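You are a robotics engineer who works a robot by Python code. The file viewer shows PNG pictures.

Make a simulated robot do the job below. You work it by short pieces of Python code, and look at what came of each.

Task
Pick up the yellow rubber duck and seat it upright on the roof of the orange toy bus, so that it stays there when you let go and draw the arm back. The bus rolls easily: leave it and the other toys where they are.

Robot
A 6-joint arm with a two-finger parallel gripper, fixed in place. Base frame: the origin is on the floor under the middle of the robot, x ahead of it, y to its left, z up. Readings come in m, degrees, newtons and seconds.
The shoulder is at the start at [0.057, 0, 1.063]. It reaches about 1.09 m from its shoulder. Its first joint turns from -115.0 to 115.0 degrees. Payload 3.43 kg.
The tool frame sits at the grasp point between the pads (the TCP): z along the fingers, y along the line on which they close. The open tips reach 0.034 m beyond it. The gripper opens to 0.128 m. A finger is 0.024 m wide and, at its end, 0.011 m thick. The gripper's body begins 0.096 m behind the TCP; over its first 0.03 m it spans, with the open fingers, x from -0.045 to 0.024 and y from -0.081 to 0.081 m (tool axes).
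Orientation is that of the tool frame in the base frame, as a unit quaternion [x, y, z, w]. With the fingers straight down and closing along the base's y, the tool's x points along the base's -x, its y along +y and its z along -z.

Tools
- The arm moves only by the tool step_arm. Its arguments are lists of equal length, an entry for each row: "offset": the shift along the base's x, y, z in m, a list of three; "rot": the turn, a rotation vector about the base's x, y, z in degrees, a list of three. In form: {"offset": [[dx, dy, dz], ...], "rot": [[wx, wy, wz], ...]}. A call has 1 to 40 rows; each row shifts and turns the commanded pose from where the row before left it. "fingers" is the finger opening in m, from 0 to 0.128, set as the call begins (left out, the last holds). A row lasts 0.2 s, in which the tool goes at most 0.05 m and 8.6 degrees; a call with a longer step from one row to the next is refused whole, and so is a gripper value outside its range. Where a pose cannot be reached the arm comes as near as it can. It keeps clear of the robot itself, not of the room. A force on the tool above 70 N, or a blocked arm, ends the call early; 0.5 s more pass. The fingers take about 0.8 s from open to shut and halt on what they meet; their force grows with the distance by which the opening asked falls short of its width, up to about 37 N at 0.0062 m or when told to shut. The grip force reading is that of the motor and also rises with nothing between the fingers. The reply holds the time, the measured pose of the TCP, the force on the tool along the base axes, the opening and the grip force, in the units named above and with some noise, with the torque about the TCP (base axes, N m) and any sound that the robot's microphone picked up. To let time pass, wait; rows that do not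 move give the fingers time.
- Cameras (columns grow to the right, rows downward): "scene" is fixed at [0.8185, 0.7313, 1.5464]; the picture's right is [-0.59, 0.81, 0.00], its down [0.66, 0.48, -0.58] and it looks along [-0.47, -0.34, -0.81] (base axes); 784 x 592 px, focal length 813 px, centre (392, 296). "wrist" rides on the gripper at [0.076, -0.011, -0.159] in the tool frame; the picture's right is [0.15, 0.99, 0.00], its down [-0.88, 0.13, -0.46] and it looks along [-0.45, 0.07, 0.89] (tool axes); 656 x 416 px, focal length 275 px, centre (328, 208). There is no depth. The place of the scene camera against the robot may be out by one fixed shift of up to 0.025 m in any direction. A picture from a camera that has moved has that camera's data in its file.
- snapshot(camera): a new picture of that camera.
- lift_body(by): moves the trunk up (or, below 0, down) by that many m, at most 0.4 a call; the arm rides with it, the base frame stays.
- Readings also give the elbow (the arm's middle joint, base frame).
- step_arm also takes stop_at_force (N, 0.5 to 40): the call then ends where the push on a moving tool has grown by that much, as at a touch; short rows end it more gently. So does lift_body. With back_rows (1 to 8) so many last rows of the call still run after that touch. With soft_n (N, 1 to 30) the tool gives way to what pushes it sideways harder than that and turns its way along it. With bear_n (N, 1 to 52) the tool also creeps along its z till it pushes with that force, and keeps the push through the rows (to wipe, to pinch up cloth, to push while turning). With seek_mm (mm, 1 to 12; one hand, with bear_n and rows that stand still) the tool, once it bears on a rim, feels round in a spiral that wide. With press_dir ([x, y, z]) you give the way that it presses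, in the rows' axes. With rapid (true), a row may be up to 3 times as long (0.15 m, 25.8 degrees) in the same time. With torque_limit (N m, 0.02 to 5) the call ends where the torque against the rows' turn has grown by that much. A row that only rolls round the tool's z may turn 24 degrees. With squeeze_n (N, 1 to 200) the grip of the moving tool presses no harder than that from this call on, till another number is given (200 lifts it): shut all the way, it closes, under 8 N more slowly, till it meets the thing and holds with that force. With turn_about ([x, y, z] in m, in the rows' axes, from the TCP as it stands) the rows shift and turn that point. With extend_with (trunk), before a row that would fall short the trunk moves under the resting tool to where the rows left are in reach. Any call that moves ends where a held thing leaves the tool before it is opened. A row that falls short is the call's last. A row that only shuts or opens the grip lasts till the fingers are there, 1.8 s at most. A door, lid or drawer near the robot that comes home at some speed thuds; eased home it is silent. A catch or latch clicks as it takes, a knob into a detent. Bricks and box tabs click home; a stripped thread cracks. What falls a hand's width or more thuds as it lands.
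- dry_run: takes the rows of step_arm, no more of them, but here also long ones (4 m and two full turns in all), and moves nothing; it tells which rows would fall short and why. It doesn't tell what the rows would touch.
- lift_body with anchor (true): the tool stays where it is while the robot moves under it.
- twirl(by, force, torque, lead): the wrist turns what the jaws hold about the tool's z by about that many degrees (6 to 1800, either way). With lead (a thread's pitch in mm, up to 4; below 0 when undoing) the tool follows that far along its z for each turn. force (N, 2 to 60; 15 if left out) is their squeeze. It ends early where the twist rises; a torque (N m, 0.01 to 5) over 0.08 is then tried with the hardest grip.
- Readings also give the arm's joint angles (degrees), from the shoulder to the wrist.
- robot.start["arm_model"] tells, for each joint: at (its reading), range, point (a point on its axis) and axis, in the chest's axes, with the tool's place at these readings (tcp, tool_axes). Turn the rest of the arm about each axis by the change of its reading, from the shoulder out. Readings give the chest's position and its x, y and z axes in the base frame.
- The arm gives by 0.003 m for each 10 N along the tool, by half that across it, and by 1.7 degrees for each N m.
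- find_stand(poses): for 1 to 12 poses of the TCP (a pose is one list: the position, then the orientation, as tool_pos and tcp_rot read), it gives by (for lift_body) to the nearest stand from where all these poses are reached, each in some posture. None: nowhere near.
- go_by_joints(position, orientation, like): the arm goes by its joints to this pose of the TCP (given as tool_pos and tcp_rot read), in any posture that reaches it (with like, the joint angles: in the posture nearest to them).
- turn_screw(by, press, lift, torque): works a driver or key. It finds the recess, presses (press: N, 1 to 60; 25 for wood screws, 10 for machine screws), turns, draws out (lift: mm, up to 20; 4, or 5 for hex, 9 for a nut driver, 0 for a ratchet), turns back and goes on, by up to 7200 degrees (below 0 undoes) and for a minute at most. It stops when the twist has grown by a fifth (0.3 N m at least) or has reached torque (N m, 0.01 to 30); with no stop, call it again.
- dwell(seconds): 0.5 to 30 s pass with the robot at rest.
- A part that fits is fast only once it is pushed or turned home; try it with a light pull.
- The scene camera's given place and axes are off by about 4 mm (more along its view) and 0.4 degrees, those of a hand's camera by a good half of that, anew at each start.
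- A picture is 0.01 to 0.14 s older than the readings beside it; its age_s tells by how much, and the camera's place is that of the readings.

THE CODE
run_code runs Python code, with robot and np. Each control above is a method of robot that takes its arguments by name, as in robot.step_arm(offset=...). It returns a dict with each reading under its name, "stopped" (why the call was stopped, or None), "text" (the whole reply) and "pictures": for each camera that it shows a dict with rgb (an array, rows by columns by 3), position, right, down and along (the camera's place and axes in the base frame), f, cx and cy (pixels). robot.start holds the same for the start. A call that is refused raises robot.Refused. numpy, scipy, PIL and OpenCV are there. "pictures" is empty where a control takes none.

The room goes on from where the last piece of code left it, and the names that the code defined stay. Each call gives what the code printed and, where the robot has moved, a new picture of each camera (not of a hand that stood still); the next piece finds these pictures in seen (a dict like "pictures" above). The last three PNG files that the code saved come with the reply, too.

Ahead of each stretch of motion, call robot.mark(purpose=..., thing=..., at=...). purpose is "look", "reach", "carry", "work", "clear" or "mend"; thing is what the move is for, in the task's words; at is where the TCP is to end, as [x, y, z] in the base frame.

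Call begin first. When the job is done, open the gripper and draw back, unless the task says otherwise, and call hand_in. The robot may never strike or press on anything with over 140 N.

Request:
begin()

```text
The code runs in /workdir/runs/start0.
t: 0.0
tool_pos: [0.5418, 0.173, 1.01]
tcp_rot: [0.0, 1.0, 0.0, 0.0]
wrist_force: [0.2, -0.7, 0.5]
wrist_torque: [0.0, -0.01, -0.03]
finger_gap: 0.1279
finger_force: 0.1
joint angles: [-19.7, 14.1, 0.0, 109.8, 0.0, 56.1, 19.7]
elbow: [0.1905, 0.0488, 1.4609]
trunk travel left (down, up): [-0.578, 0.212]
chest position: [0.0567, 0.0007, 1.0624]
chest axes: [[1.0, -0.0004, 0.0], [0.0004, 1.0, -0.0001], [0.0, 0.0001, 1.0]]
at 0 s; pictures: scene, wrist
```

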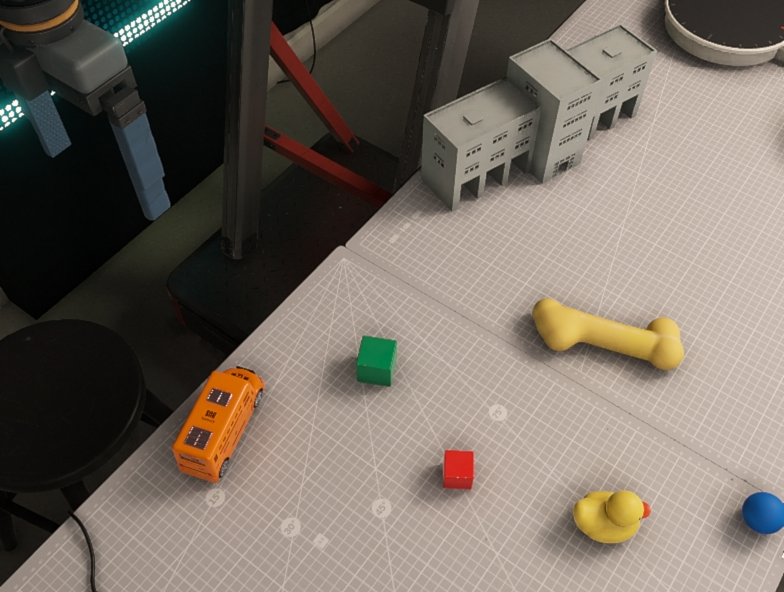

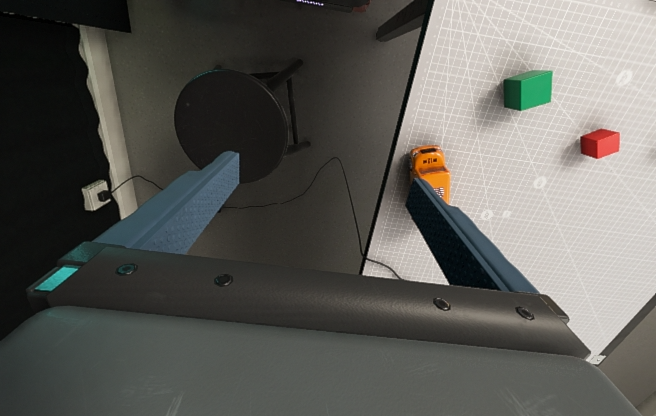

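```python
from PIL import Image
s=robot.start
for k,v in s.items():
    if k!='pictures': print(k,v)
for c,p in s['pictures'].items():
    print(c,{k:v for k,v in p.items() if k!='rgb'})
S0=s['pictures']['scene'];W0=s['pictures']['wrist']
def crop(p,box,name,z=6):
    im=Image.fromarray(np.asarray(p['rgb']).astype(np.uint8)).crop(box)
    im=im.resize((im.width*z,im.height*z),Image.BICUBIC); im.save(name)
crop(S0,(150,345,290,500),'bus.png',6)
crop(S0,(555,465,675,565),'duck.png',8)
crop(W0,(380,50,640,230),'w.png',4)
```

```text
stopped None
text t: 0.0
tool_pos: [0.5418, 0.173, 1.01]
tcp_rot: [0.0, 1.0, 0.0, 0.0]
wrist_force: [0.2, -0.7, 0.5]
wrist_torque: [0.0, -0.01, -0.03]
finger_gap: 0.1279
finger_force: 0.1
joint angles: [-19.7, 14.1, 0.0, 109.8, 0.0, 56.1, 19.7]
elbow: [0.1905, 0.0488, 1.4609]
trunk travel left (down, up): [-0.578, 0.212]
chest position: [0.0567, 0.0007, 1.0624]
chest axes: [[1.0, -0.0004, 0.0], [0.0004, 1.0, -0.0001], [0.0, 0.0001, 1.0]]
t 0.0
tool_pos [0.5418, 0.173, 1.01]
tcp_rot [0.0, 1.0, 0.0, 0.0]
wrist_force [0.2, -0.7, 0.5]
wrist_torque [0.0, -0.01, -0.03]
finger_gap 0.1279
finger_force 0.1
joint angles [-19.7, 14.1, 0.0, 109.8, 0.0, 56.1, 19.7]
elbow [0.1905, 0.0488, 1.4609]
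trunk travel left (down, up) [-0.578, 0.212]
chest position [0.0567, 0.0007, 1.0624]
chest axes [[1.0, -0.0004, 0.0], [0.0004, 1.0, -0.0001], [0.0, 0.0001, 1.0]]
arm_model {'at': [-19.7, 14.13, 0.0, 109.77, 0.0, 56.1, 19.72], 'range': [[-112.0, 112.0], [-18.0, 155.0], [0.0, 0.0], [2.0, 147.0], [-164.0, 164.0], [-115.0, 115.0], [-172.0, 172.0]], 'point': [[0.0, -0.0001, -0.0999], [0.0, -0.0001, 0.0001], [0.0289, 0.0103, 0.1223], [0.134, 0.0479, 0.3974], [0.2606, 0.0932, 0.3565], [0.4837, 0.1731, 0.1972], [0.4837, 0.1731, 0.1272]], 'axis': [[0.0, 0.0001, -1.0], [-0.337, 0.9415, 0.0], [0.0, 0.0, 0.0], [-0.337, 0.9415, 0.0], [0.7815, 0.2798, -0.5577], [-0.337, 0.9415, 0.0], [0.0, 0.0, -1.0]], 'slides': [False, False, False, False, False, False, False], 'tcp': [0.4837, 0.1731, -0.0538], 'tool_axes': [[-1.0, 0.0004, 0.0], [0.0004, 1.0, 0.0], [0.0, 0.0, -1.0]]}
scene {'position': array([0.8185, 0.7313, 1.5464]), 'right': array([-0.5921,  0.8059,  0.    ]), 'down': array([ 0.656 ,  0.4819, -0.5809]), 'along': array([-0.4681, -0.3439, -0.814 ]), 'f': 813.3, 'cx': 392.0, 'cy': 296.0, 'age_s': 0.029}
wrist {'position': array([0.4639, 0.1624, 1.1693]), 'right': array([-1.442e-01,  9.895e-01,  2.000e-04]), 'down': array([0.8805, 0.1282, 0.4565]), 'along': array([ 0.4517,  0.066 , -0.8898]), 'f': 274.8, 'cx': 328.0, 'cy': 208.0, 'age_s': 0.026}
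at 0 s; pictures: bus.png, duck.png, w.png
```

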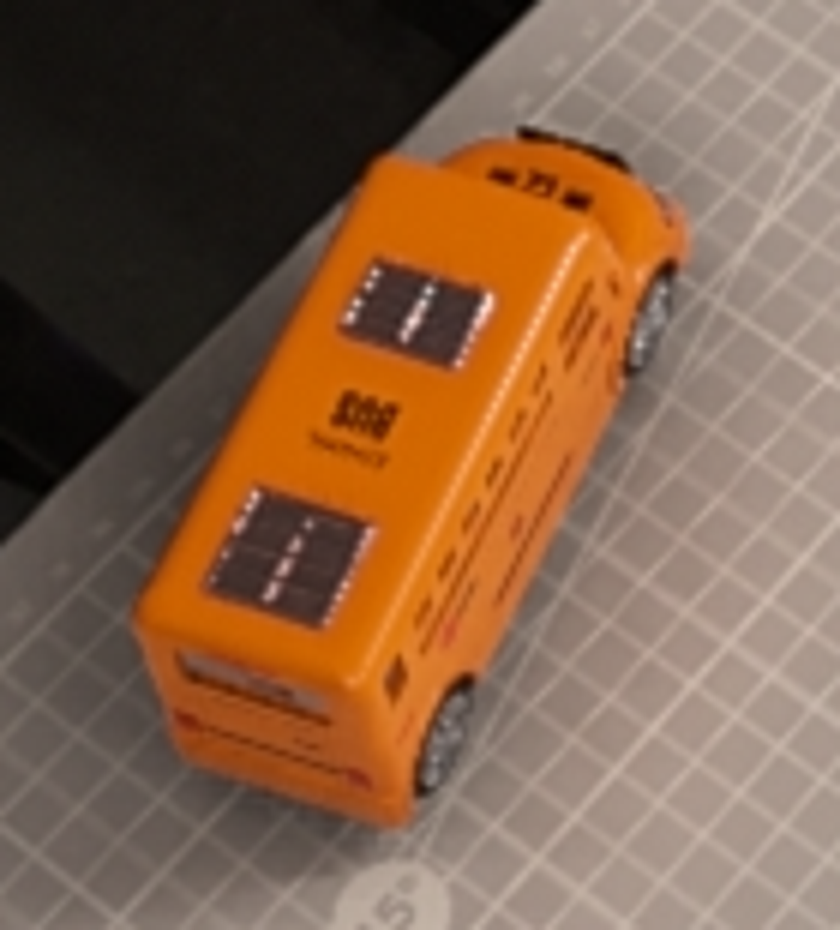

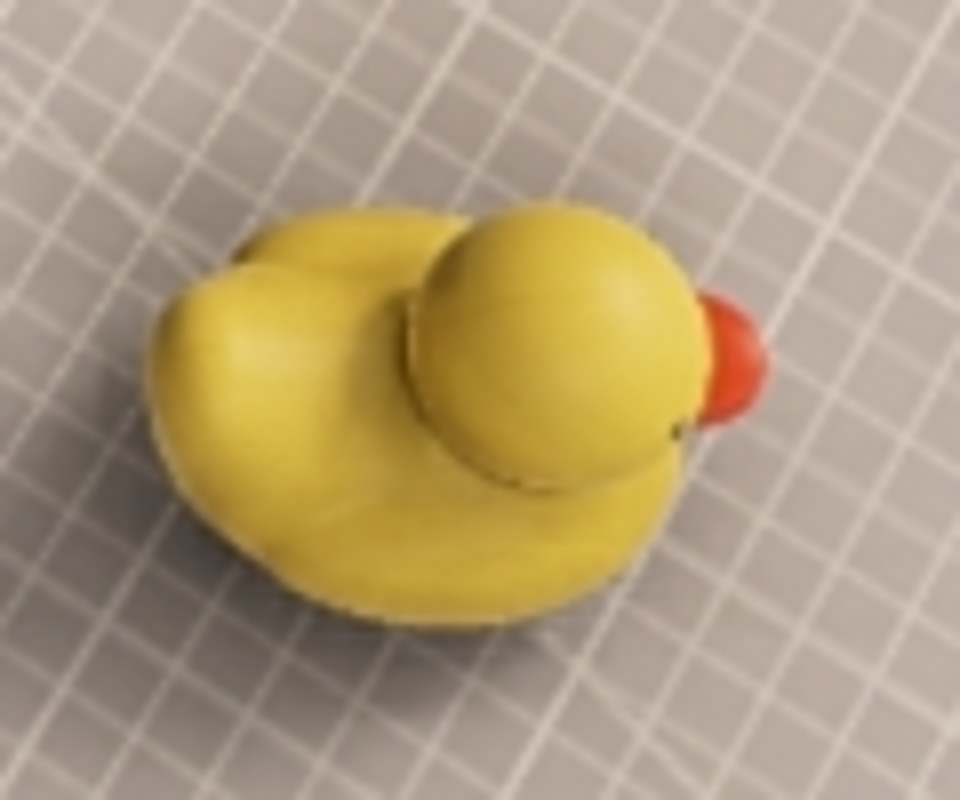

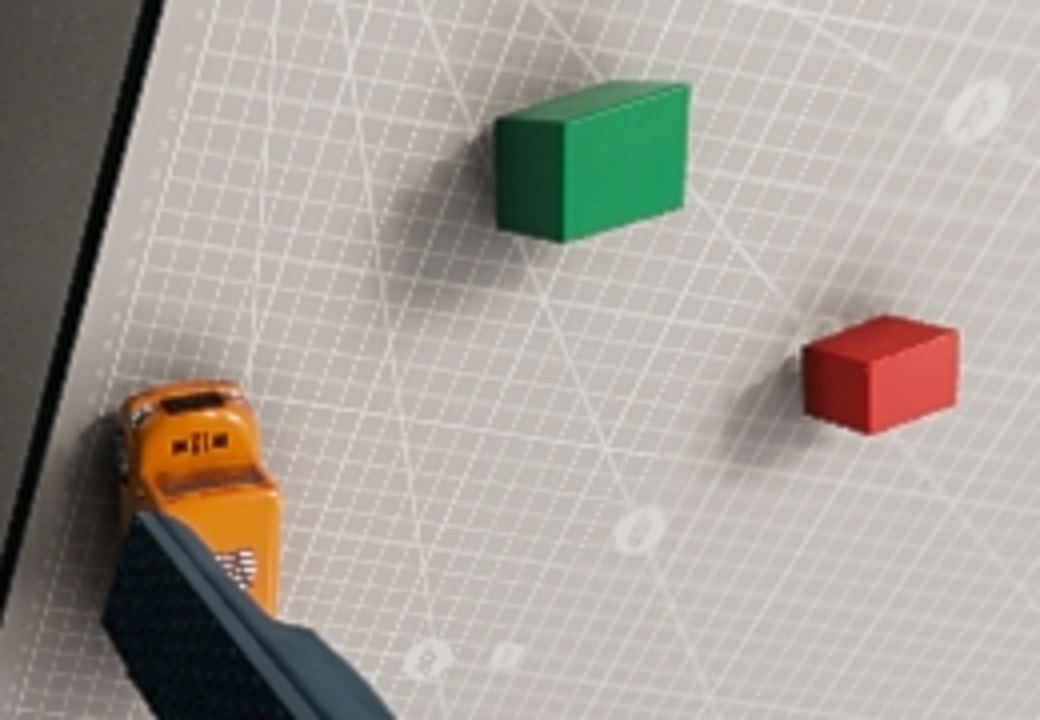

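```python
from scipy.spatial.transform import Rotation as R
def ray(p,u,v):
    d=np.array(p['along'])+np.array(p['right'])*(u-p['cx'])/p['f']+np.array(p['down'])*(v-p['cy'])/p['f']
    return np.array(p['position'],float),d/np.linalg.norm(d)
def proj(p,X):
    d=np.array(X)-p['position']
    z=d@p['along']
    return np.stack([p['cx']+p['f']*(d@p['right'])/z,p['cy']+p['f']*(d@p['down'])/z],-1)
def tri(obs):
    A=np.zeros((3,3));b=np.zeros(3)
    rs=[ray(*o) for o in obs]
    for o,d in rs:
        M=np.eye(3)-np.outer(d,d);A+=M;b+=M@o
    X=np.linalg.solve(A,b)
    return X,[np.round((np.eye(3)-np.outer(d,d))@(X-o),4) for o,d in rs]
def onz(p,u,v,z):
    o,d=ray(p,u,v);return o+d*(z-o[2])/d[2]
for a,b in [((498,412),(624.5,78)),((381,508),(540,183)),((290,527),(487,215)),((320.5,541),(506.5,214)),((247.5,383.5),(449,172))]:
    print(tri([(S0,*a),(W0,*b)]))
crop(S0,(0,60,200,240),'f.png',5)
crop(S0,(260,320,540,560),'m.png',4)
crop(W0,(180,120,480,260),'w.png',4)
T=np.array(s['tool_pos'])
for sy in(-1,1):
  for dx in (-.012,.012):
    for dy in (0.064,0.075):
        X=T+[dx,sy*dy,-0.034];print(X,proj(S0,X),proj(W0,X))
```

```text
(array([0.41555573, 0.57829163, 0.74215988]), [array([ 0.0017, -0.0006, -0.0008]), array([-0.0017,  0.0006,  0.0008])])
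(array([0.58064096, 0.53912514, 0.74240892]), [array([ 0.0028, -0.0014, -0.0005]), array([-0.0028,  0.0014,  0.0005])])
(array([0.65099127, 0.47640113, 0.74227097]), [array([ 0.0029, -0.0018, -0.    ]), array([-0.0029,  0.0018,  0.    ])])
(array([0.64405872, 0.51014498, 0.74192831]), [array([ 0.0032, -0.0019, -0.0002]), array([-0.0032,  0.0019,  0.0002])])
(array([0.56965821, 0.35590875, 0.79324787]), [array([ 0.0023, -0.0014, -0.0001]), array([-0.0023,  0.0014,  0.0001])])
[0.5298 0.109  0.976 ] [ 61.49070524 138.10189024] [241.52833195 156.62443407]
[0.5298 0.098  0.976 ] [ 54.19841095 133.55742524] [226.06702777 154.47360155]
[0.5538 0.109  0.976 ] [ 42.45555309 151.85210324] [241.46325798 187.06240977]
[0.5538 0.098  0.976 ] [ 35.15095554 147.17976037] [226.80618237 185.12954441]
[0.5298 0.237  0.976 ] [151.61825819 194.26823425] [413.45613947 180.5414281 ]
[0.5298 0.248  0.976 ] [159.84716028 199.39638131] [427.57768259 182.50588555]
[0.5538 0.237  0.976 ] [132.81341002 209.64897509] [404.82540927 208.60538682]
[0.5538 0.248  0.976 ] [141.07055892 214.93061183] [418.27424204 210.37891817]
at 0 s; pictures: f.png, m.png, w.png
```

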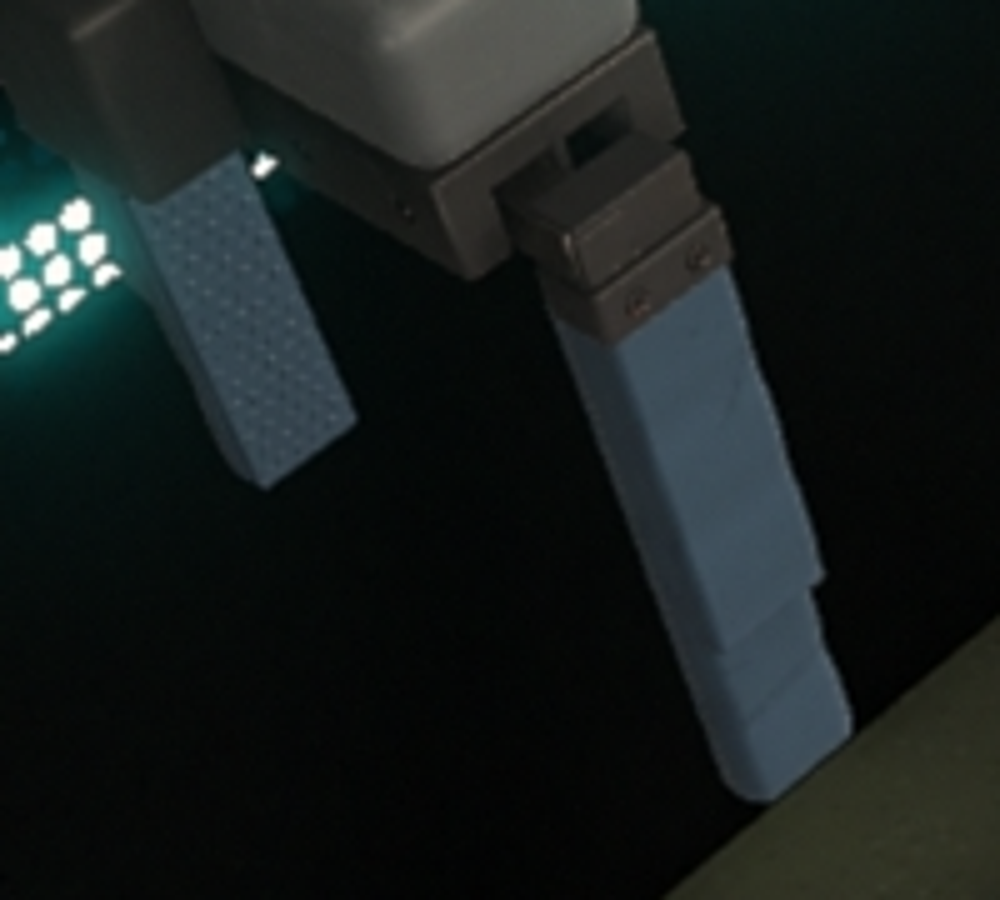

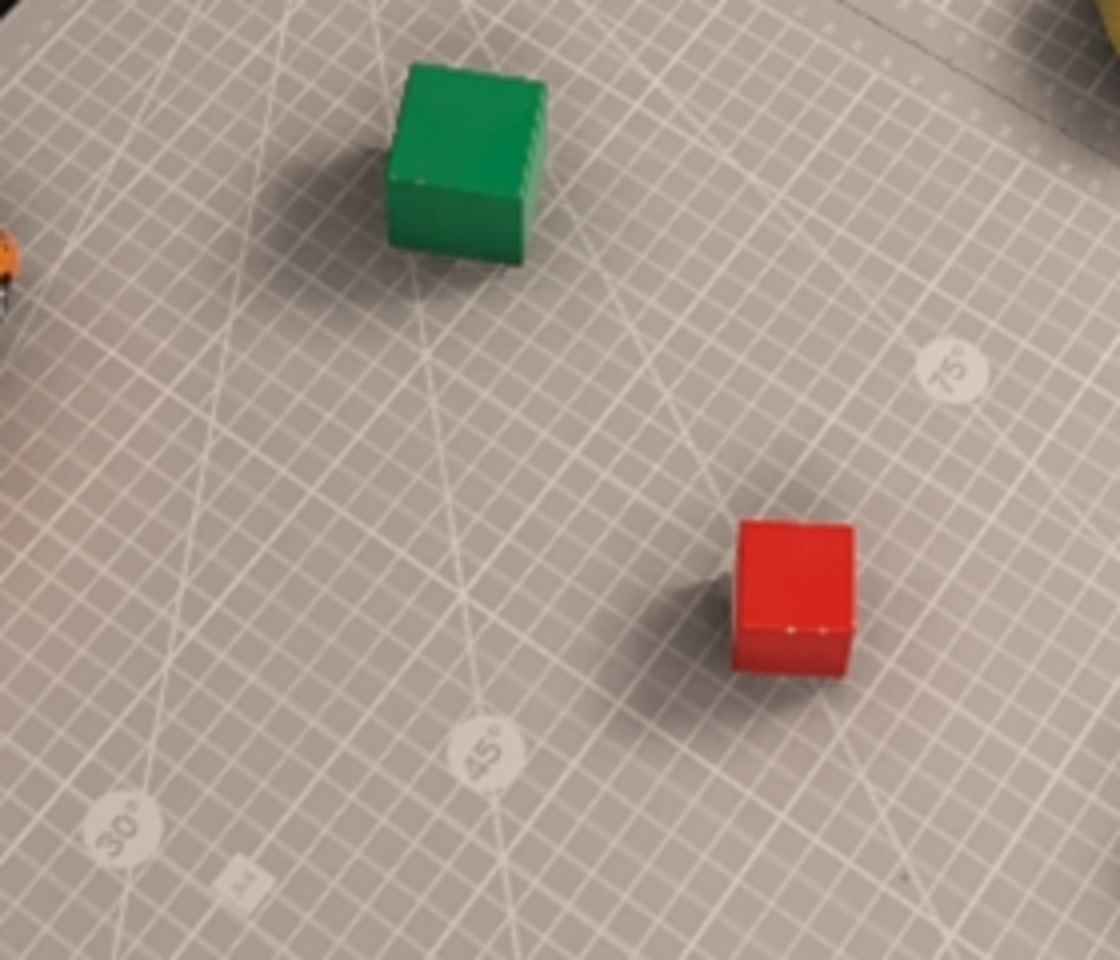

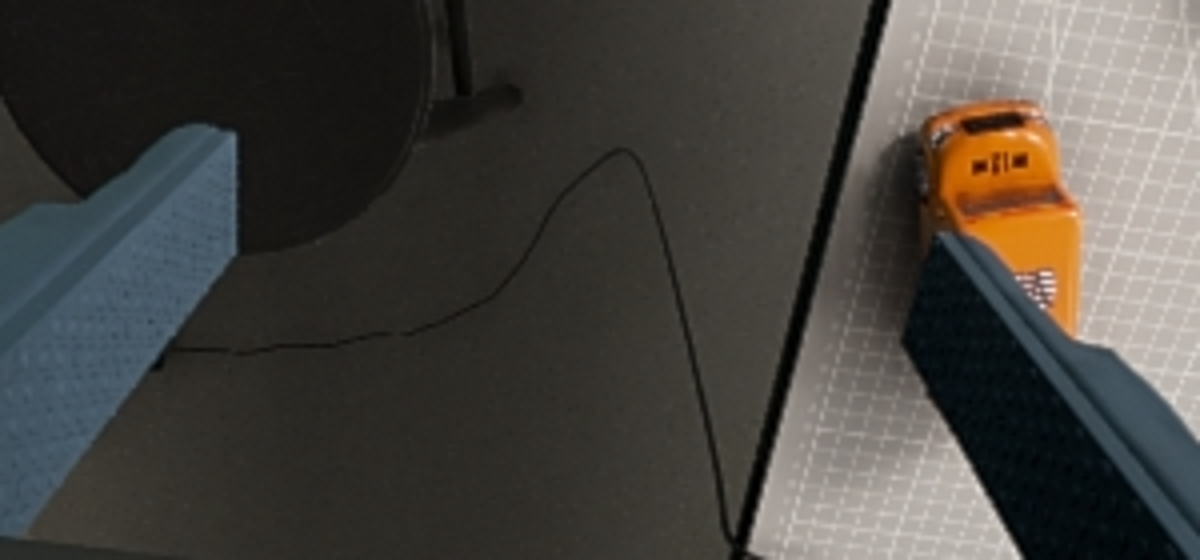

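```python
from scipy.optimize import least_squares
def adj(p,dp,dr):
    q=dict(p);Rr=R.from_rotvec(dr)
    q['position']=np.array(p['position'])+dp
    for k in('right','down','along'): q[k]=Rr.apply(p[k])
    return q
marks=[((498.1,412.7),(624.5,78)),((381.6,508.3),(540,182.7)),((290.6,527.2),(487,215)),((320.8,541.3),(506.5,214))]
fS=[(T+[-.012,-.064,-.034],(71.4,144)),(T+[.012,-.064,-.034],(53.2,158))]
fW=[(T+[-.012,-.064,-.034],(239,153)),(T+[.012,-.064,-.034],(239.5,183.5)),(T+[-.012,.064,-.034],(414.5,178)),(T+[.012,.064,-.034],(405.5,205))]
def res(x):
    S=adj(S0,x[0:3],x[3:6]);W=adj(W0,x[6:9],x[9:12]);z=x[12]
    r=list(x[0:3]/0.012)+list(x[3:6]/0.005)+list(x[6:9]/0.002)+list(x[9:12]/0.003)
    for a,b in marks:
        r+=list((proj(W,onz(S,*a,z))-b)/0.6)
    for X,a in fS: r+=list((proj(S,X)-a)/0.7)
    for X,a in fW: r+=list((proj(W,X)-a)/1)
    return r
o=least_squares(res,np.r_[np.zeros(12),0.74]);print(o.x.round(4),np.round(o.fun,1))
print(np.sqrt(np.diag(np.linalg.inv(o.jac.T@o.jac))).round(4))
S=adj(S0,o.x[:3],o.x[3:6]);zt=o.x[12]
print('duck body',onz(S,608,519,zt+.02),'head',onz(S,625,508.3,zt+.048),'beak',onz(S,650,510,zt+.045),'tail',onz(S,574,509,zt+.04))
for uv in[(150+380/6,345+152/6),(150+590/6,345+225/6),(150+360/6,345+688/6),(150+135/6,345+612/6)]:
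    print(onz(S,*uv,zt+.052))
```

```text
[ 2.600e-03 -1.060e-02  2.100e-03 -2.700e-03 -1.800e-03 -2.500e-03
  2.900e-03  7.000e-04 -1.300e-03  9.000e-04 -6.000e-04  8.000e-04
  7.507e-01] [ 0.2 -0.9  0.2 -0.5 -0.4 -0.5  1.4  0.3 -0.7  0.3 -0.2  0.3 -0.  -0.
  0.2  0.  -0.5 -0.2  0.4 -0.   0.5  0.  -0.4 -0.1  0.7 -0.1  0.2  0.4
 -0.7 -0.6 -0.4  0.9]
[0.0045 0.0072 0.006  0.0043 0.0045 0.0032 0.0007 0.0007 0.0009 0.0027
 0.0025 0.0025 0.004 ]
duck body [0.46674112 0.72135516 0.77066367] head [0.46052931 0.72954346 0.79866367] beak [0.44653793 0.74964964 0.79566367] tail [0.48624633 0.6902733  0.79066367]
[0.58200984 0.30876871 0.80266367]
[0.57117042 0.34863893 0.80266367]
[0.65832286 0.3765412  0.80266367]
[0.67043168 0.33691705 0.80266367]
at 0 s; pictures: none, as the robot has not moved
```

```python
r=robot.dry_run(offset=[[-0.075,0.548,-0.13],[0,0,-0.092],[0,0,0.10],[0.153,-0.378,0],[0,0,-0.05]],rot=[[0,0,-54],[0,0,0],[0,0,0],[0,0,72],[0,0,0]])
print(r['text'])
R0=R.from_quat([0,1,0,0])
q=(R.from_euler('z',-54,degrees=True)*R0).as_quat()
print(robot.find_stand(poses=[[0.467,0.721,0.788,*q],[0.467,0.721,0.88,*q],[0.472,0.73,0.788,*q]])['text'])
```

```text
every row is in reach
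by: None
at 0 s; pictures: scene, wrist
```

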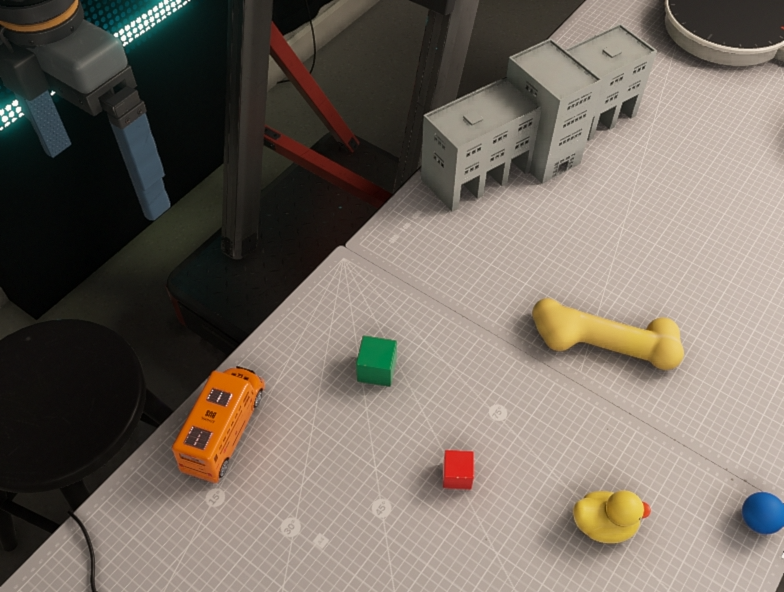

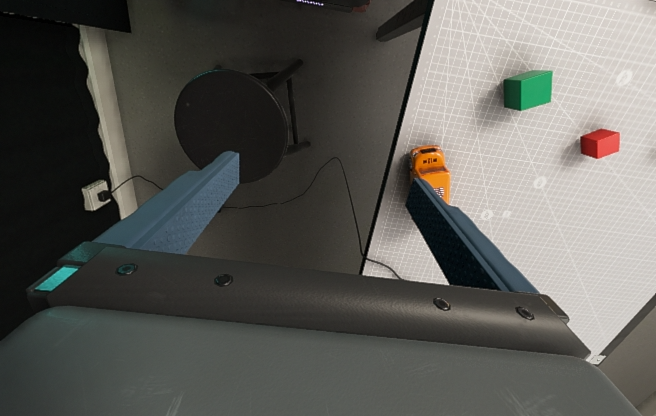

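```python
def ori(head,lean):
    # head: azimuth of tool x ; lean: tips lean toward tool +x
    return R.from_euler('z',head-180,degrees=True)*R0*R.from_euler('y',lean,degrees=True)
for lean in (0,5,10,15):
    Q=ori(126,lean)
    for P in ([0.467,0.721],[0.472,0.73],[0.477,0.738]):
        f=robot.find_stand(poses=[[*P,0.788,*Q.as_quat()],[*P,0.88,*Q.as_quat()]])['text']
        d=robot.dry_run(offset=[list(np.array([*P,0.88])-T),[0,0,-0.092]],rot=[list((Q*R0.inv()).as_rotvec(degrees=True)),[0,0,0]])['text']
        print(lean,P,Q.apply([0,0,1]).round(2),f,d)
```

```text
0 [0.467, 0.721] [ 0.  0. -1.] by: None every row is in reach
0 [0.472, 0.73] [ 0.  0. -1.] by: None every row is in reach
0 [0.477, 0.738] [ 0.  0. -1.] by: None would fall short: row 1, 2 (row 1: the arm is stretched; short by 0.01 m and 1.0 degrees; the last pose is in reach with the trunk moved by -0.05 m; with extend_with the robot looks for a place from which the rows are in reach)
5 [0.467, 0.721] [-0.05  0.07 -1.  ] by: None every row is in reach
5 [0.472, 0.73] [-0.05  0.07 -1.  ] by: None every row is in reach
5 [0.477, 0.738] [-0.05  0.07 -1.  ] by: None every row is in reach
10 [0.467, 0.721] [-0.1   0.14 -0.98] by: None every row is in reach
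10 [0.472, 0.73] [-0.1   0.14 -0.98] by: None every row is in reach
10 [0.477, 0.738] [-0.1   0.14 -0.98] by: None every row is in reach
15 [0.467, 0.721] [-0.15  0.21 -0.97] by: None every row is in reach
15 [0.472, 0.73] [-0.15  0.21 -0.97] by: None every row is in reach
15 [0.477, 0.738] [-0.15  0.21 -0.97] by: None every row is in reach
at 0 s; pictures: scene, wrist
```

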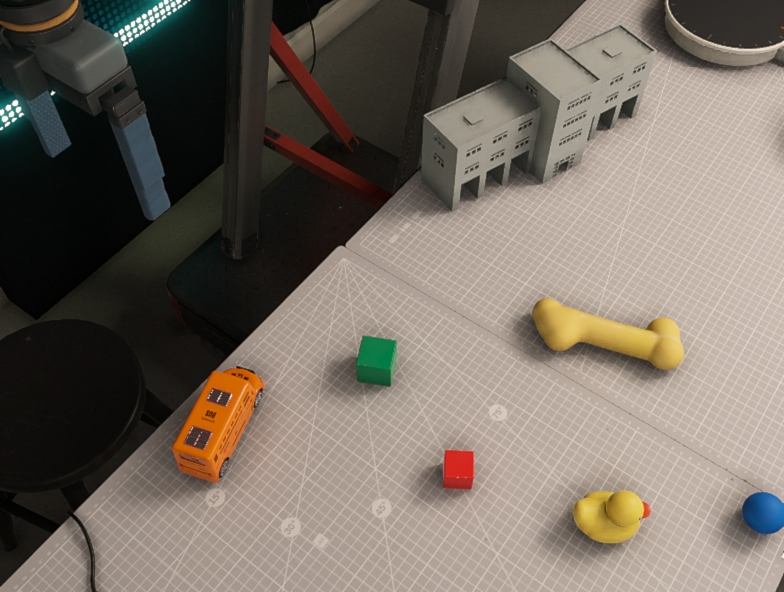

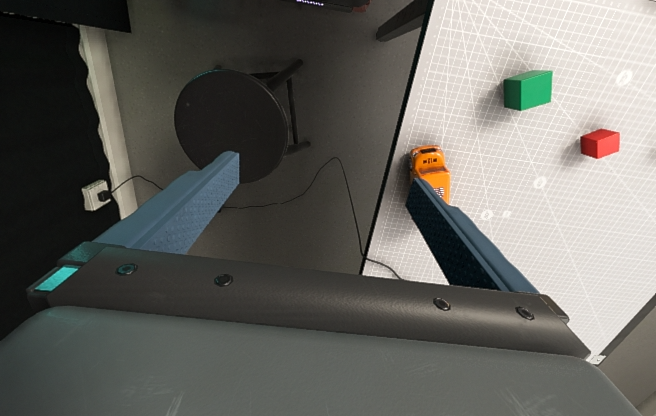

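```python
cmdP=T.copy();cmdR=R0
def rows(path,Q,vmax=0.04,wmax=7.0,nmin=3):
    # path: function u->position, u in 0..1 ; eased rows
    us=np.linspace(0,1,400);pts=np.array([path(u) for u in us])
    L=np.r_[0,np.cumsum(np.linalg.norm(np.diff(pts,axis=0),axis=1))]
    rv=(Q*cmdR.inv()).as_rotvec(degrees=True)
    for n in range(nmin,41):
        w=np.minimum(1,np.minimum(np.arange(1,n+1),np.arange(n,0,-1))/2.5);w/=w.sum()
        if w.max()*L[-1]<=vmax and w.max()*np.linalg.norm(rv)<=wmax: break
    c=np.r_[0,np.cumsum(w)]
    P=np.stack([np.interp(c*L[-1],L,pts[:,i]) for i in range(3)],1)
    return np.diff(P,axis=0).tolist(),(w[:,None]*rv).tolist()
def go(P,Q=None,via=(),vmax=0.04,nmin=3,**k):
    global cmdP,cmdR
    Q=cmdR if Q is None else Q
    C=[cmdP]+[np.array(v,float) for v in via]+[np.array(P,float)]
    def path(u):
        c=list(C)
        while len(c)>1: c=[a*(1-u)+b*u for a,b in zip(c,c[1:])]
        return c[0]
    off,rot=rows(path,Q,vmax,nmin=nmin)
    r=robot.step_arm(offset=off,rot=rot,**k)
    cmdP=np.array(P,float);cmdR=Q
    if r['stopped']: cmdP=np.array(r['tool_pos'])
    print(r['text']);return r
pre=np.array([0.465,0.718,0.875]);Qg=ori(126,10)
robot.mark(purpose='reach',thing='yellow rubber duck',at=[0.467,0.719,0.79])
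fr=0.36
rv=(Qg*R0.inv()).as_rotvec()
r1=go(T+(pre-T)*fr,R.from_rotvec(rv*fr)*R0)
```

```text
t: 1.9
tool_pos: [0.5129, 0.3713, 0.9615]
tcp_rot: [0.169, 0.985, 0.015, -0.028]
wrist_force: [-0.2, -0.2, 0.4]
wrist_torque: [-0.03, 0.03, -0.03]
finger_gap: 0.1279
finger_force: 0.0
joint angles: [-37.7, 26.6, 0.0, 98.7, 4.3, 55.7, 54.6]
elbow: [0.2328, 0.1368, 1.4209]
joints allow a turn about the tool's z of: [110.0, -220.0]
trunk travel left (down, up): [-0.578, 0.212]
chest position: [0.0566, 0.0009, 1.0624]
chest axes: [[1.0, 0.0, 0.0], [0.0, 1.0, -0.0002], [0.0, 0.0002, 1.0]]
at 2 s; pictures: scene, wrist
```

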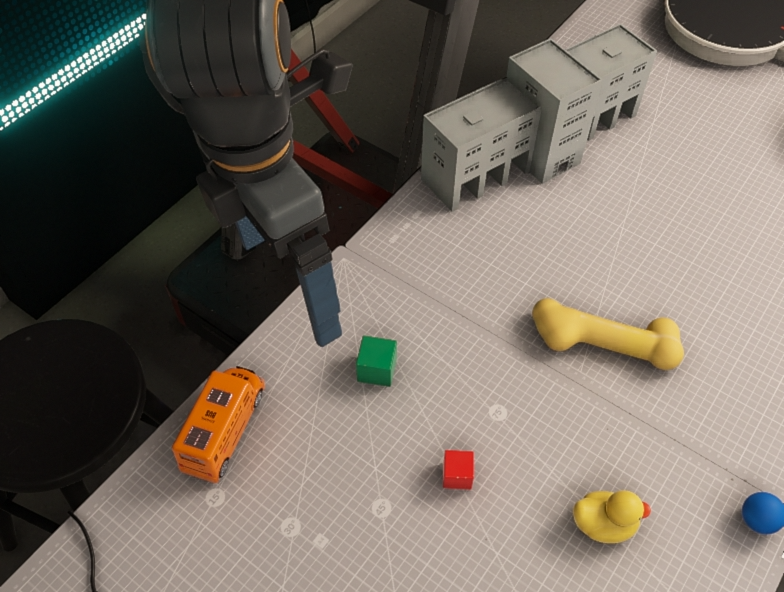

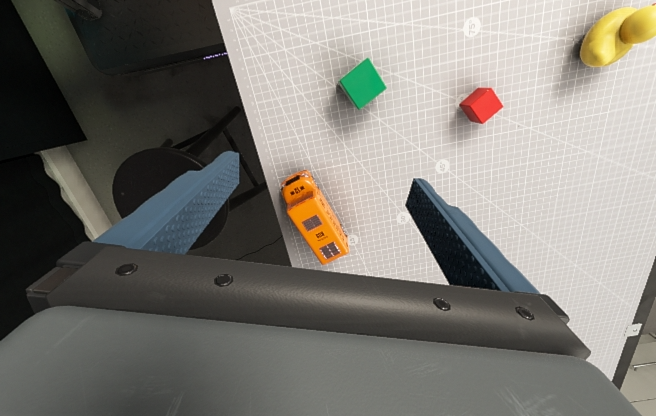

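```python
S1=seen['scene'];W1=seen['wrist']
crop(W1,(265,160,375,275),'a.png',9)
crop(W1,(560,0,656,85),'b.png',9)
crop(W1,(325,5,525,230),'c.png',5)
print({k:v for k,v in W1.items() if k!='rgb'})
```

```text
{'position': array([0.4453, 0.3803, 1.1247]), 'right': array([0.1925, 0.9808, 0.03  ]), 'down': array([ 0.8952, -0.188 ,  0.404 ]), 'along': array([ 0.402 , -0.0509, -0.9142]), 'f': 274.8, 'cx': 328.0, 'cy': 208.0, 'age_s': 0.052}
at 2 s; pictures: a.png, b.png, c.png
```

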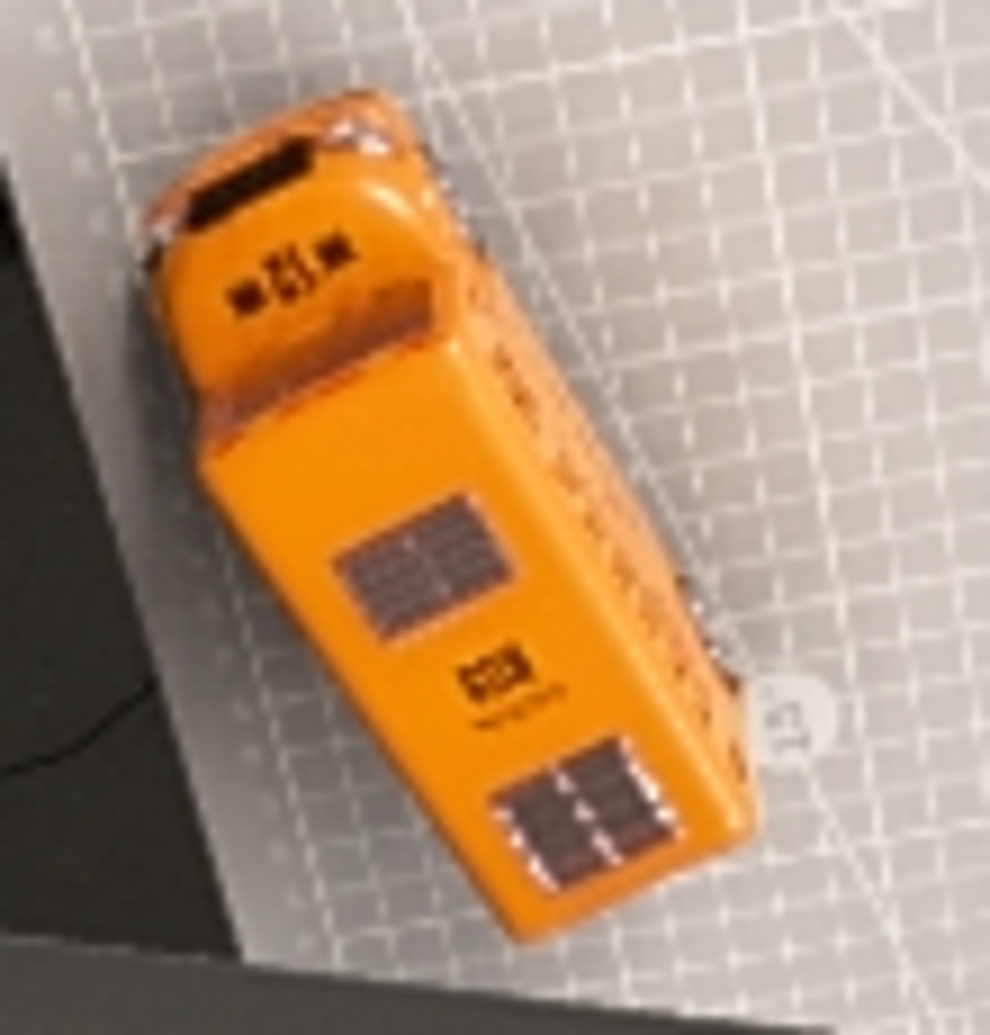

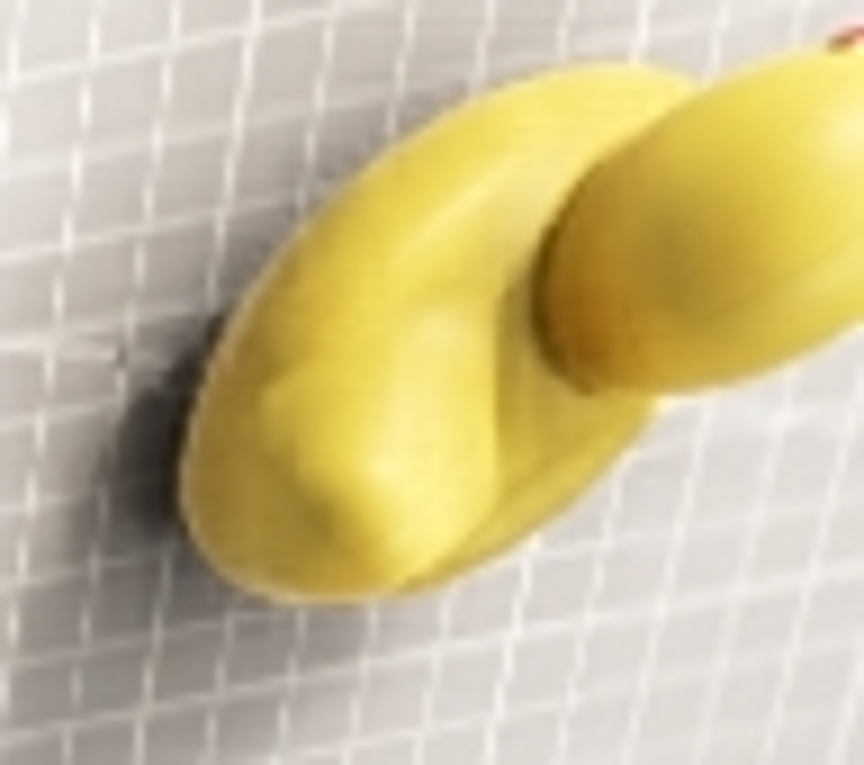

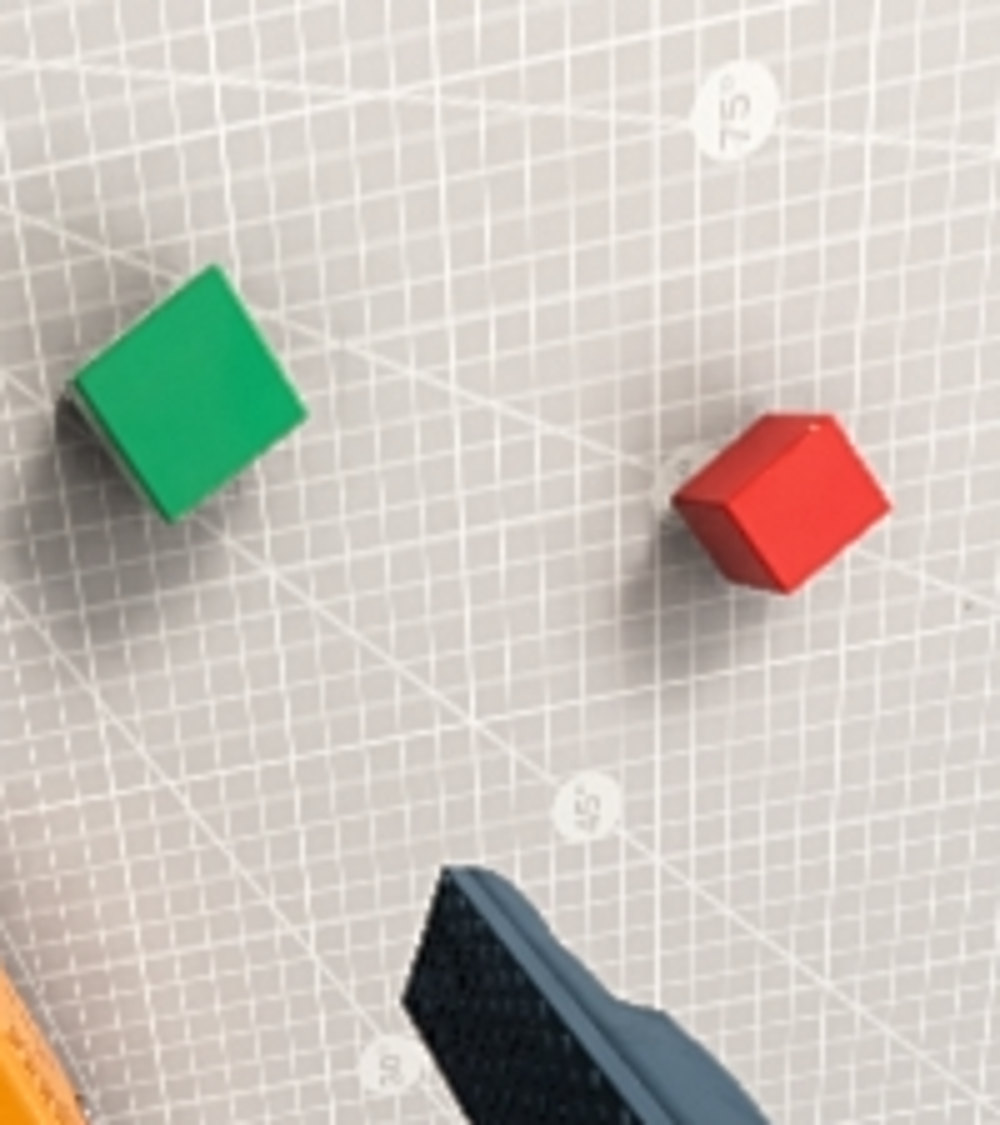

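```python
def cv(x0,y0,z): return lambda u,v:(x0+u/z,y0+v/z)
sb=cv(150,345,6);sm=cv(260,320,4);w0=cv(380,50,4);wa=cv(265,160,9);wc=cv(325,5,5)
cams={'S':S0,'W0':W0,'W1':W1}
pts={
'm75':{'S':sm(952,371),'W0':w0(978,112),'W1':wc(736,110)},
'm45':{'S':sm(486,753),'W0':w0(640,531),'W1':wc(587,806)},
'm30':{'S':sm(122,829),'W0':w0(428,660),'W1':wc(390,1066)},
'sq':{'S':sm(243,885),'W0':w0(506,655)},
'm15':{'S':sb(392,918),'W1':wa(793,720)},
'g1':{'S':sm(411,64),'W0':w0(565,121),'W1':wc(74,384)},
'g2':{'S':sm(546,82),'W0':w0(691,83),'W1':wc(215,263)},
'g3':{'S':sm(527,197),'W0':w0(685,207),'W1':wc(308,413)},
'g4':{'S':sm(387,178),'W0':w0(564,243),'W1':wc(172,524)},
'r1':{'S':sm(740,520),'W0':w0(869,362),'W1':wc(724,504)},
'r2':{'S':sm(854,525),'W0':w0(959,329),'W1':wc(832,415)},
'r3':{'S':sm(854,631),'W0':w0(958,405),'W1':wc(891,509)},
'r4':{'S':sm(736,627),'W0':w0(871,435),'W1':wc(787,594)},
'p1':{'S':sb(377,257),'W1':wa(331,562)},
'p2':{'S':sb(498,293),'W1':wa(467,490)},
'p3':{'S':sb(461,372),'W1':wa(518,575)},
'p4':{'S':sb(337,333),'W1':wa(385,645)},
'q1':{'S':sb(254,484),'W1':wa(487,797)},
'q2':{'S':sb(379,524),'W1':wa(624,732)},
'q3':{'S':sb(329,630),'W1':wa(684,832)},
'q4':{'S':sb(203,588),'W1':wa(552,894)},
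'bus':{'S':sb(364,415),'W1':wa(497,673)},
}
def adjc(p,dp,dr):
    M=np.stack([p['right'],p['down'],p['along']],1)
    return adj(p,M@dp,M@dr)
def mk(x):
    return {k:(adj(p,x[:3],x[3:6]) if k[0]=='S' else adjc(p,x[6:9],x[9:12])) for k,p in cams.items()}
def BA():
    def res(x):
        C=mk(x)
        r=list(x[0:3]/0.012)+list(x[3:6]/0.005)+list(x[6:9]/0.002)+list(x[9:12]/0.003)
        for n,ob in pts.items():
            X=tri([(C[k],*a) for k,a in ob.items()])[0]
            for k,a in ob.items(): r+=list((proj(C[k],X)-a)/0.4)
            if n[0] in 'ms': r.append((X[2]-x[12])/0.0005)
        for X,a in fS: r+=list((proj(C['S'],X)-a)/0.7)
        for X,a in fW: r+=list((proj(C['W0'],X)-a)/1)
        return r
    o=least_squares(res,np.r_[np.zeros(12),0.75]);print(o.x.round(4),np.sqrt(np.mean(o.fun**2)))
    print(np.sqrt(np.diag(np.linalg.inv(o.jac.T@o.jac))).round(4))
    C=mk(o.x);XX={n:tri([(C[k],*a) for k,a in ob.items()])[0] for n,ob in pts.items()}
    for n in XX: print(n,XX[n].round(4))
    return o.x,C,XX
xc,C,XX=BA()
zr=np.mean([XX[k][2] for k in XX if k[0] in 'pqb'])
for uv in[sb(380,152),sb(590,225),sb(360,688),sb(135,612)]: print(onz(C['S'],*uv,zr-.002).round(4))
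for uv in[wa(200,465),wa(455,340),wa(745,835),wa(520,945)]: print(onz(C['W1'],*uv,zr-.002).round(4))
print('head',tri([(C['S'],625,508.3),(C['W1'],640,24.5)]))
```

```text
[ 1.600e-03 -1.270e-02 -2.000e-04 -1.900e-03  0.000e+00 -6.000e-04
  2.000e-04  1.800e-03  1.700e-03 -2.000e-03  1.500e-03  3.000e-04
  7.531e-01] 0.5980248877884827
[0.0029 0.0031 0.0021 0.0036 0.0034 0.002  0.0006 0.0006 0.0007 0.002
 0.0016 0.0011 0.0015]
m75 [0.4212 0.5674 0.7533]
m45 [0.5823 0.5294 0.7528]
m30 [0.6518 0.468  0.7532]
sq [0.6449 0.5009 0.7526]
m15 [0.6735 0.3872 0.7536]
g1 [0.4475 0.4041 0.791 ]
g2 [0.4309 0.4377 0.7913]
g3 [0.464  0.4546 0.791 ]
g4 [0.4809 0.421  0.791 ]
r1 [0.5033 0.5518 0.7819]
r2 [0.488  0.5759 0.7825]
r3 [0.5122 0.5913 0.7829]
r4 [0.5276 0.5674 0.7823]
p1 [0.5992 0.3263 0.8105]
p2 [0.5921 0.3477 0.8104]
p3 [0.6068 0.3522 0.8096]
p4 [0.6139 0.3309 0.8103]
q1 [0.6425 0.3396 0.8099]
q2 [0.6356 0.3617 0.8103]
q3 [0.6544 0.3677 0.81  ]
q4 [0.6611 0.346  0.8101]
bus [0.6222 0.3454 0.8097]
[0.5829 0.3109 0.8081]
[0.5721 0.3503 0.8081]
[0.6583 0.3782 0.8081]
[0.6704 0.339  0.8081]
[0.5817 0.3116 0.8081]
[0.5706 0.3504 0.8081]
[0.6583 0.3764 0.8081]
[0.6706 0.3392 0.8081]
head (array([0.45463211, 0.72724329, 0.788925  ]), [array([ 0.0003, -0.0001, -0.0001]), array([-0.0003,  0.0001,  0.0001])])
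at 2 s; pictures: none, as the robot has not moved
```

```python
print(onz(C['S'],608,519,0.767))
pre=np.array([0.464,0.716,0.865])
r2=go(pre,Qg,fingers=0.09)
```

```text
[0.4634398  0.71914122 0.767     ]
t: 4.6
tool_pos: [0.4635, 0.7164, 0.8649]
tcp_rot: [0.452, 0.888, 0.038, -0.079]
wrist_force: [0.1, -0.1, 0.6]
wrist_torque: [0.0, 0.0, 0.0]
finger_gap: 0.0901
finger_force: 0.0
joint angles: [-57.6, 64.4, 0.0, 44.4, 10.1, 68.1, 108.1]
elbow: [0.2711, 0.3345, 1.2113]
joints allow a turn about the tool's z of: [60.0, -280.0]
trunk travel left (down, up): [-0.578, 0.212]
chest position: [0.0566, 0.0009, 1.0624]
chest axes: [[1.0, 0.0, 0.0], [0.0, 1.0, -0.0002], [0.0, 0.0002, 1.0]]
at 5 s; pictures: scene, wrist
```

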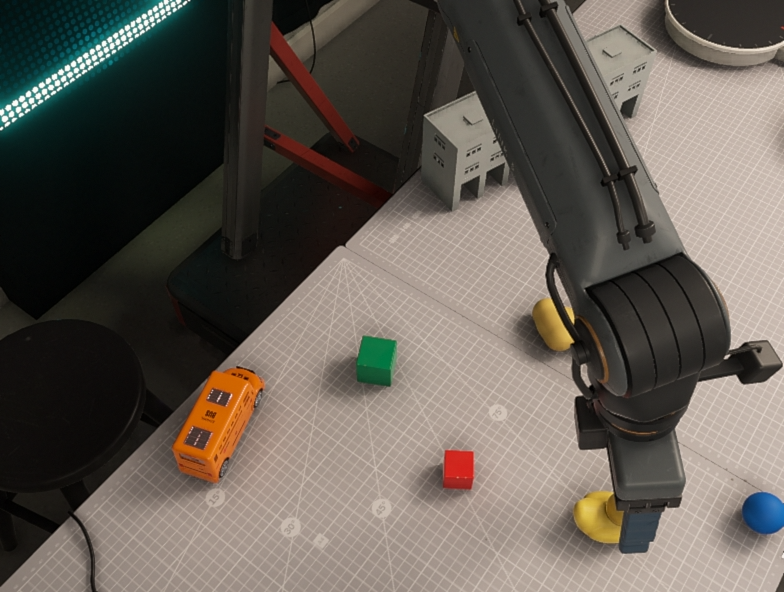

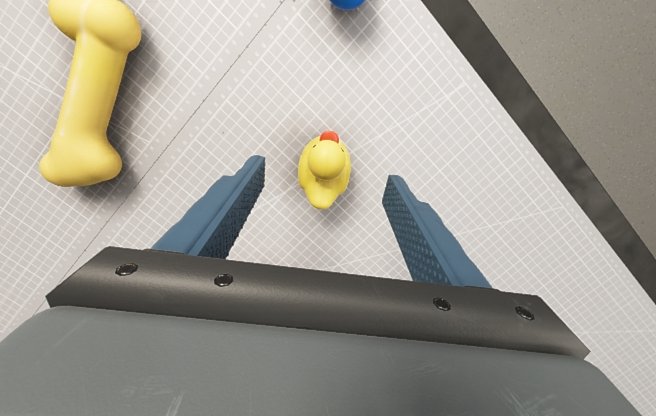

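```python
S2=seen['scene'];W2=seen['wrist']
crop(W2,(280,120,370,220),'a.png',10)
crop(S2,(560,460,700,570),'b.png',7)
```

```text
at 5 s; pictures: a.png, b.png
```

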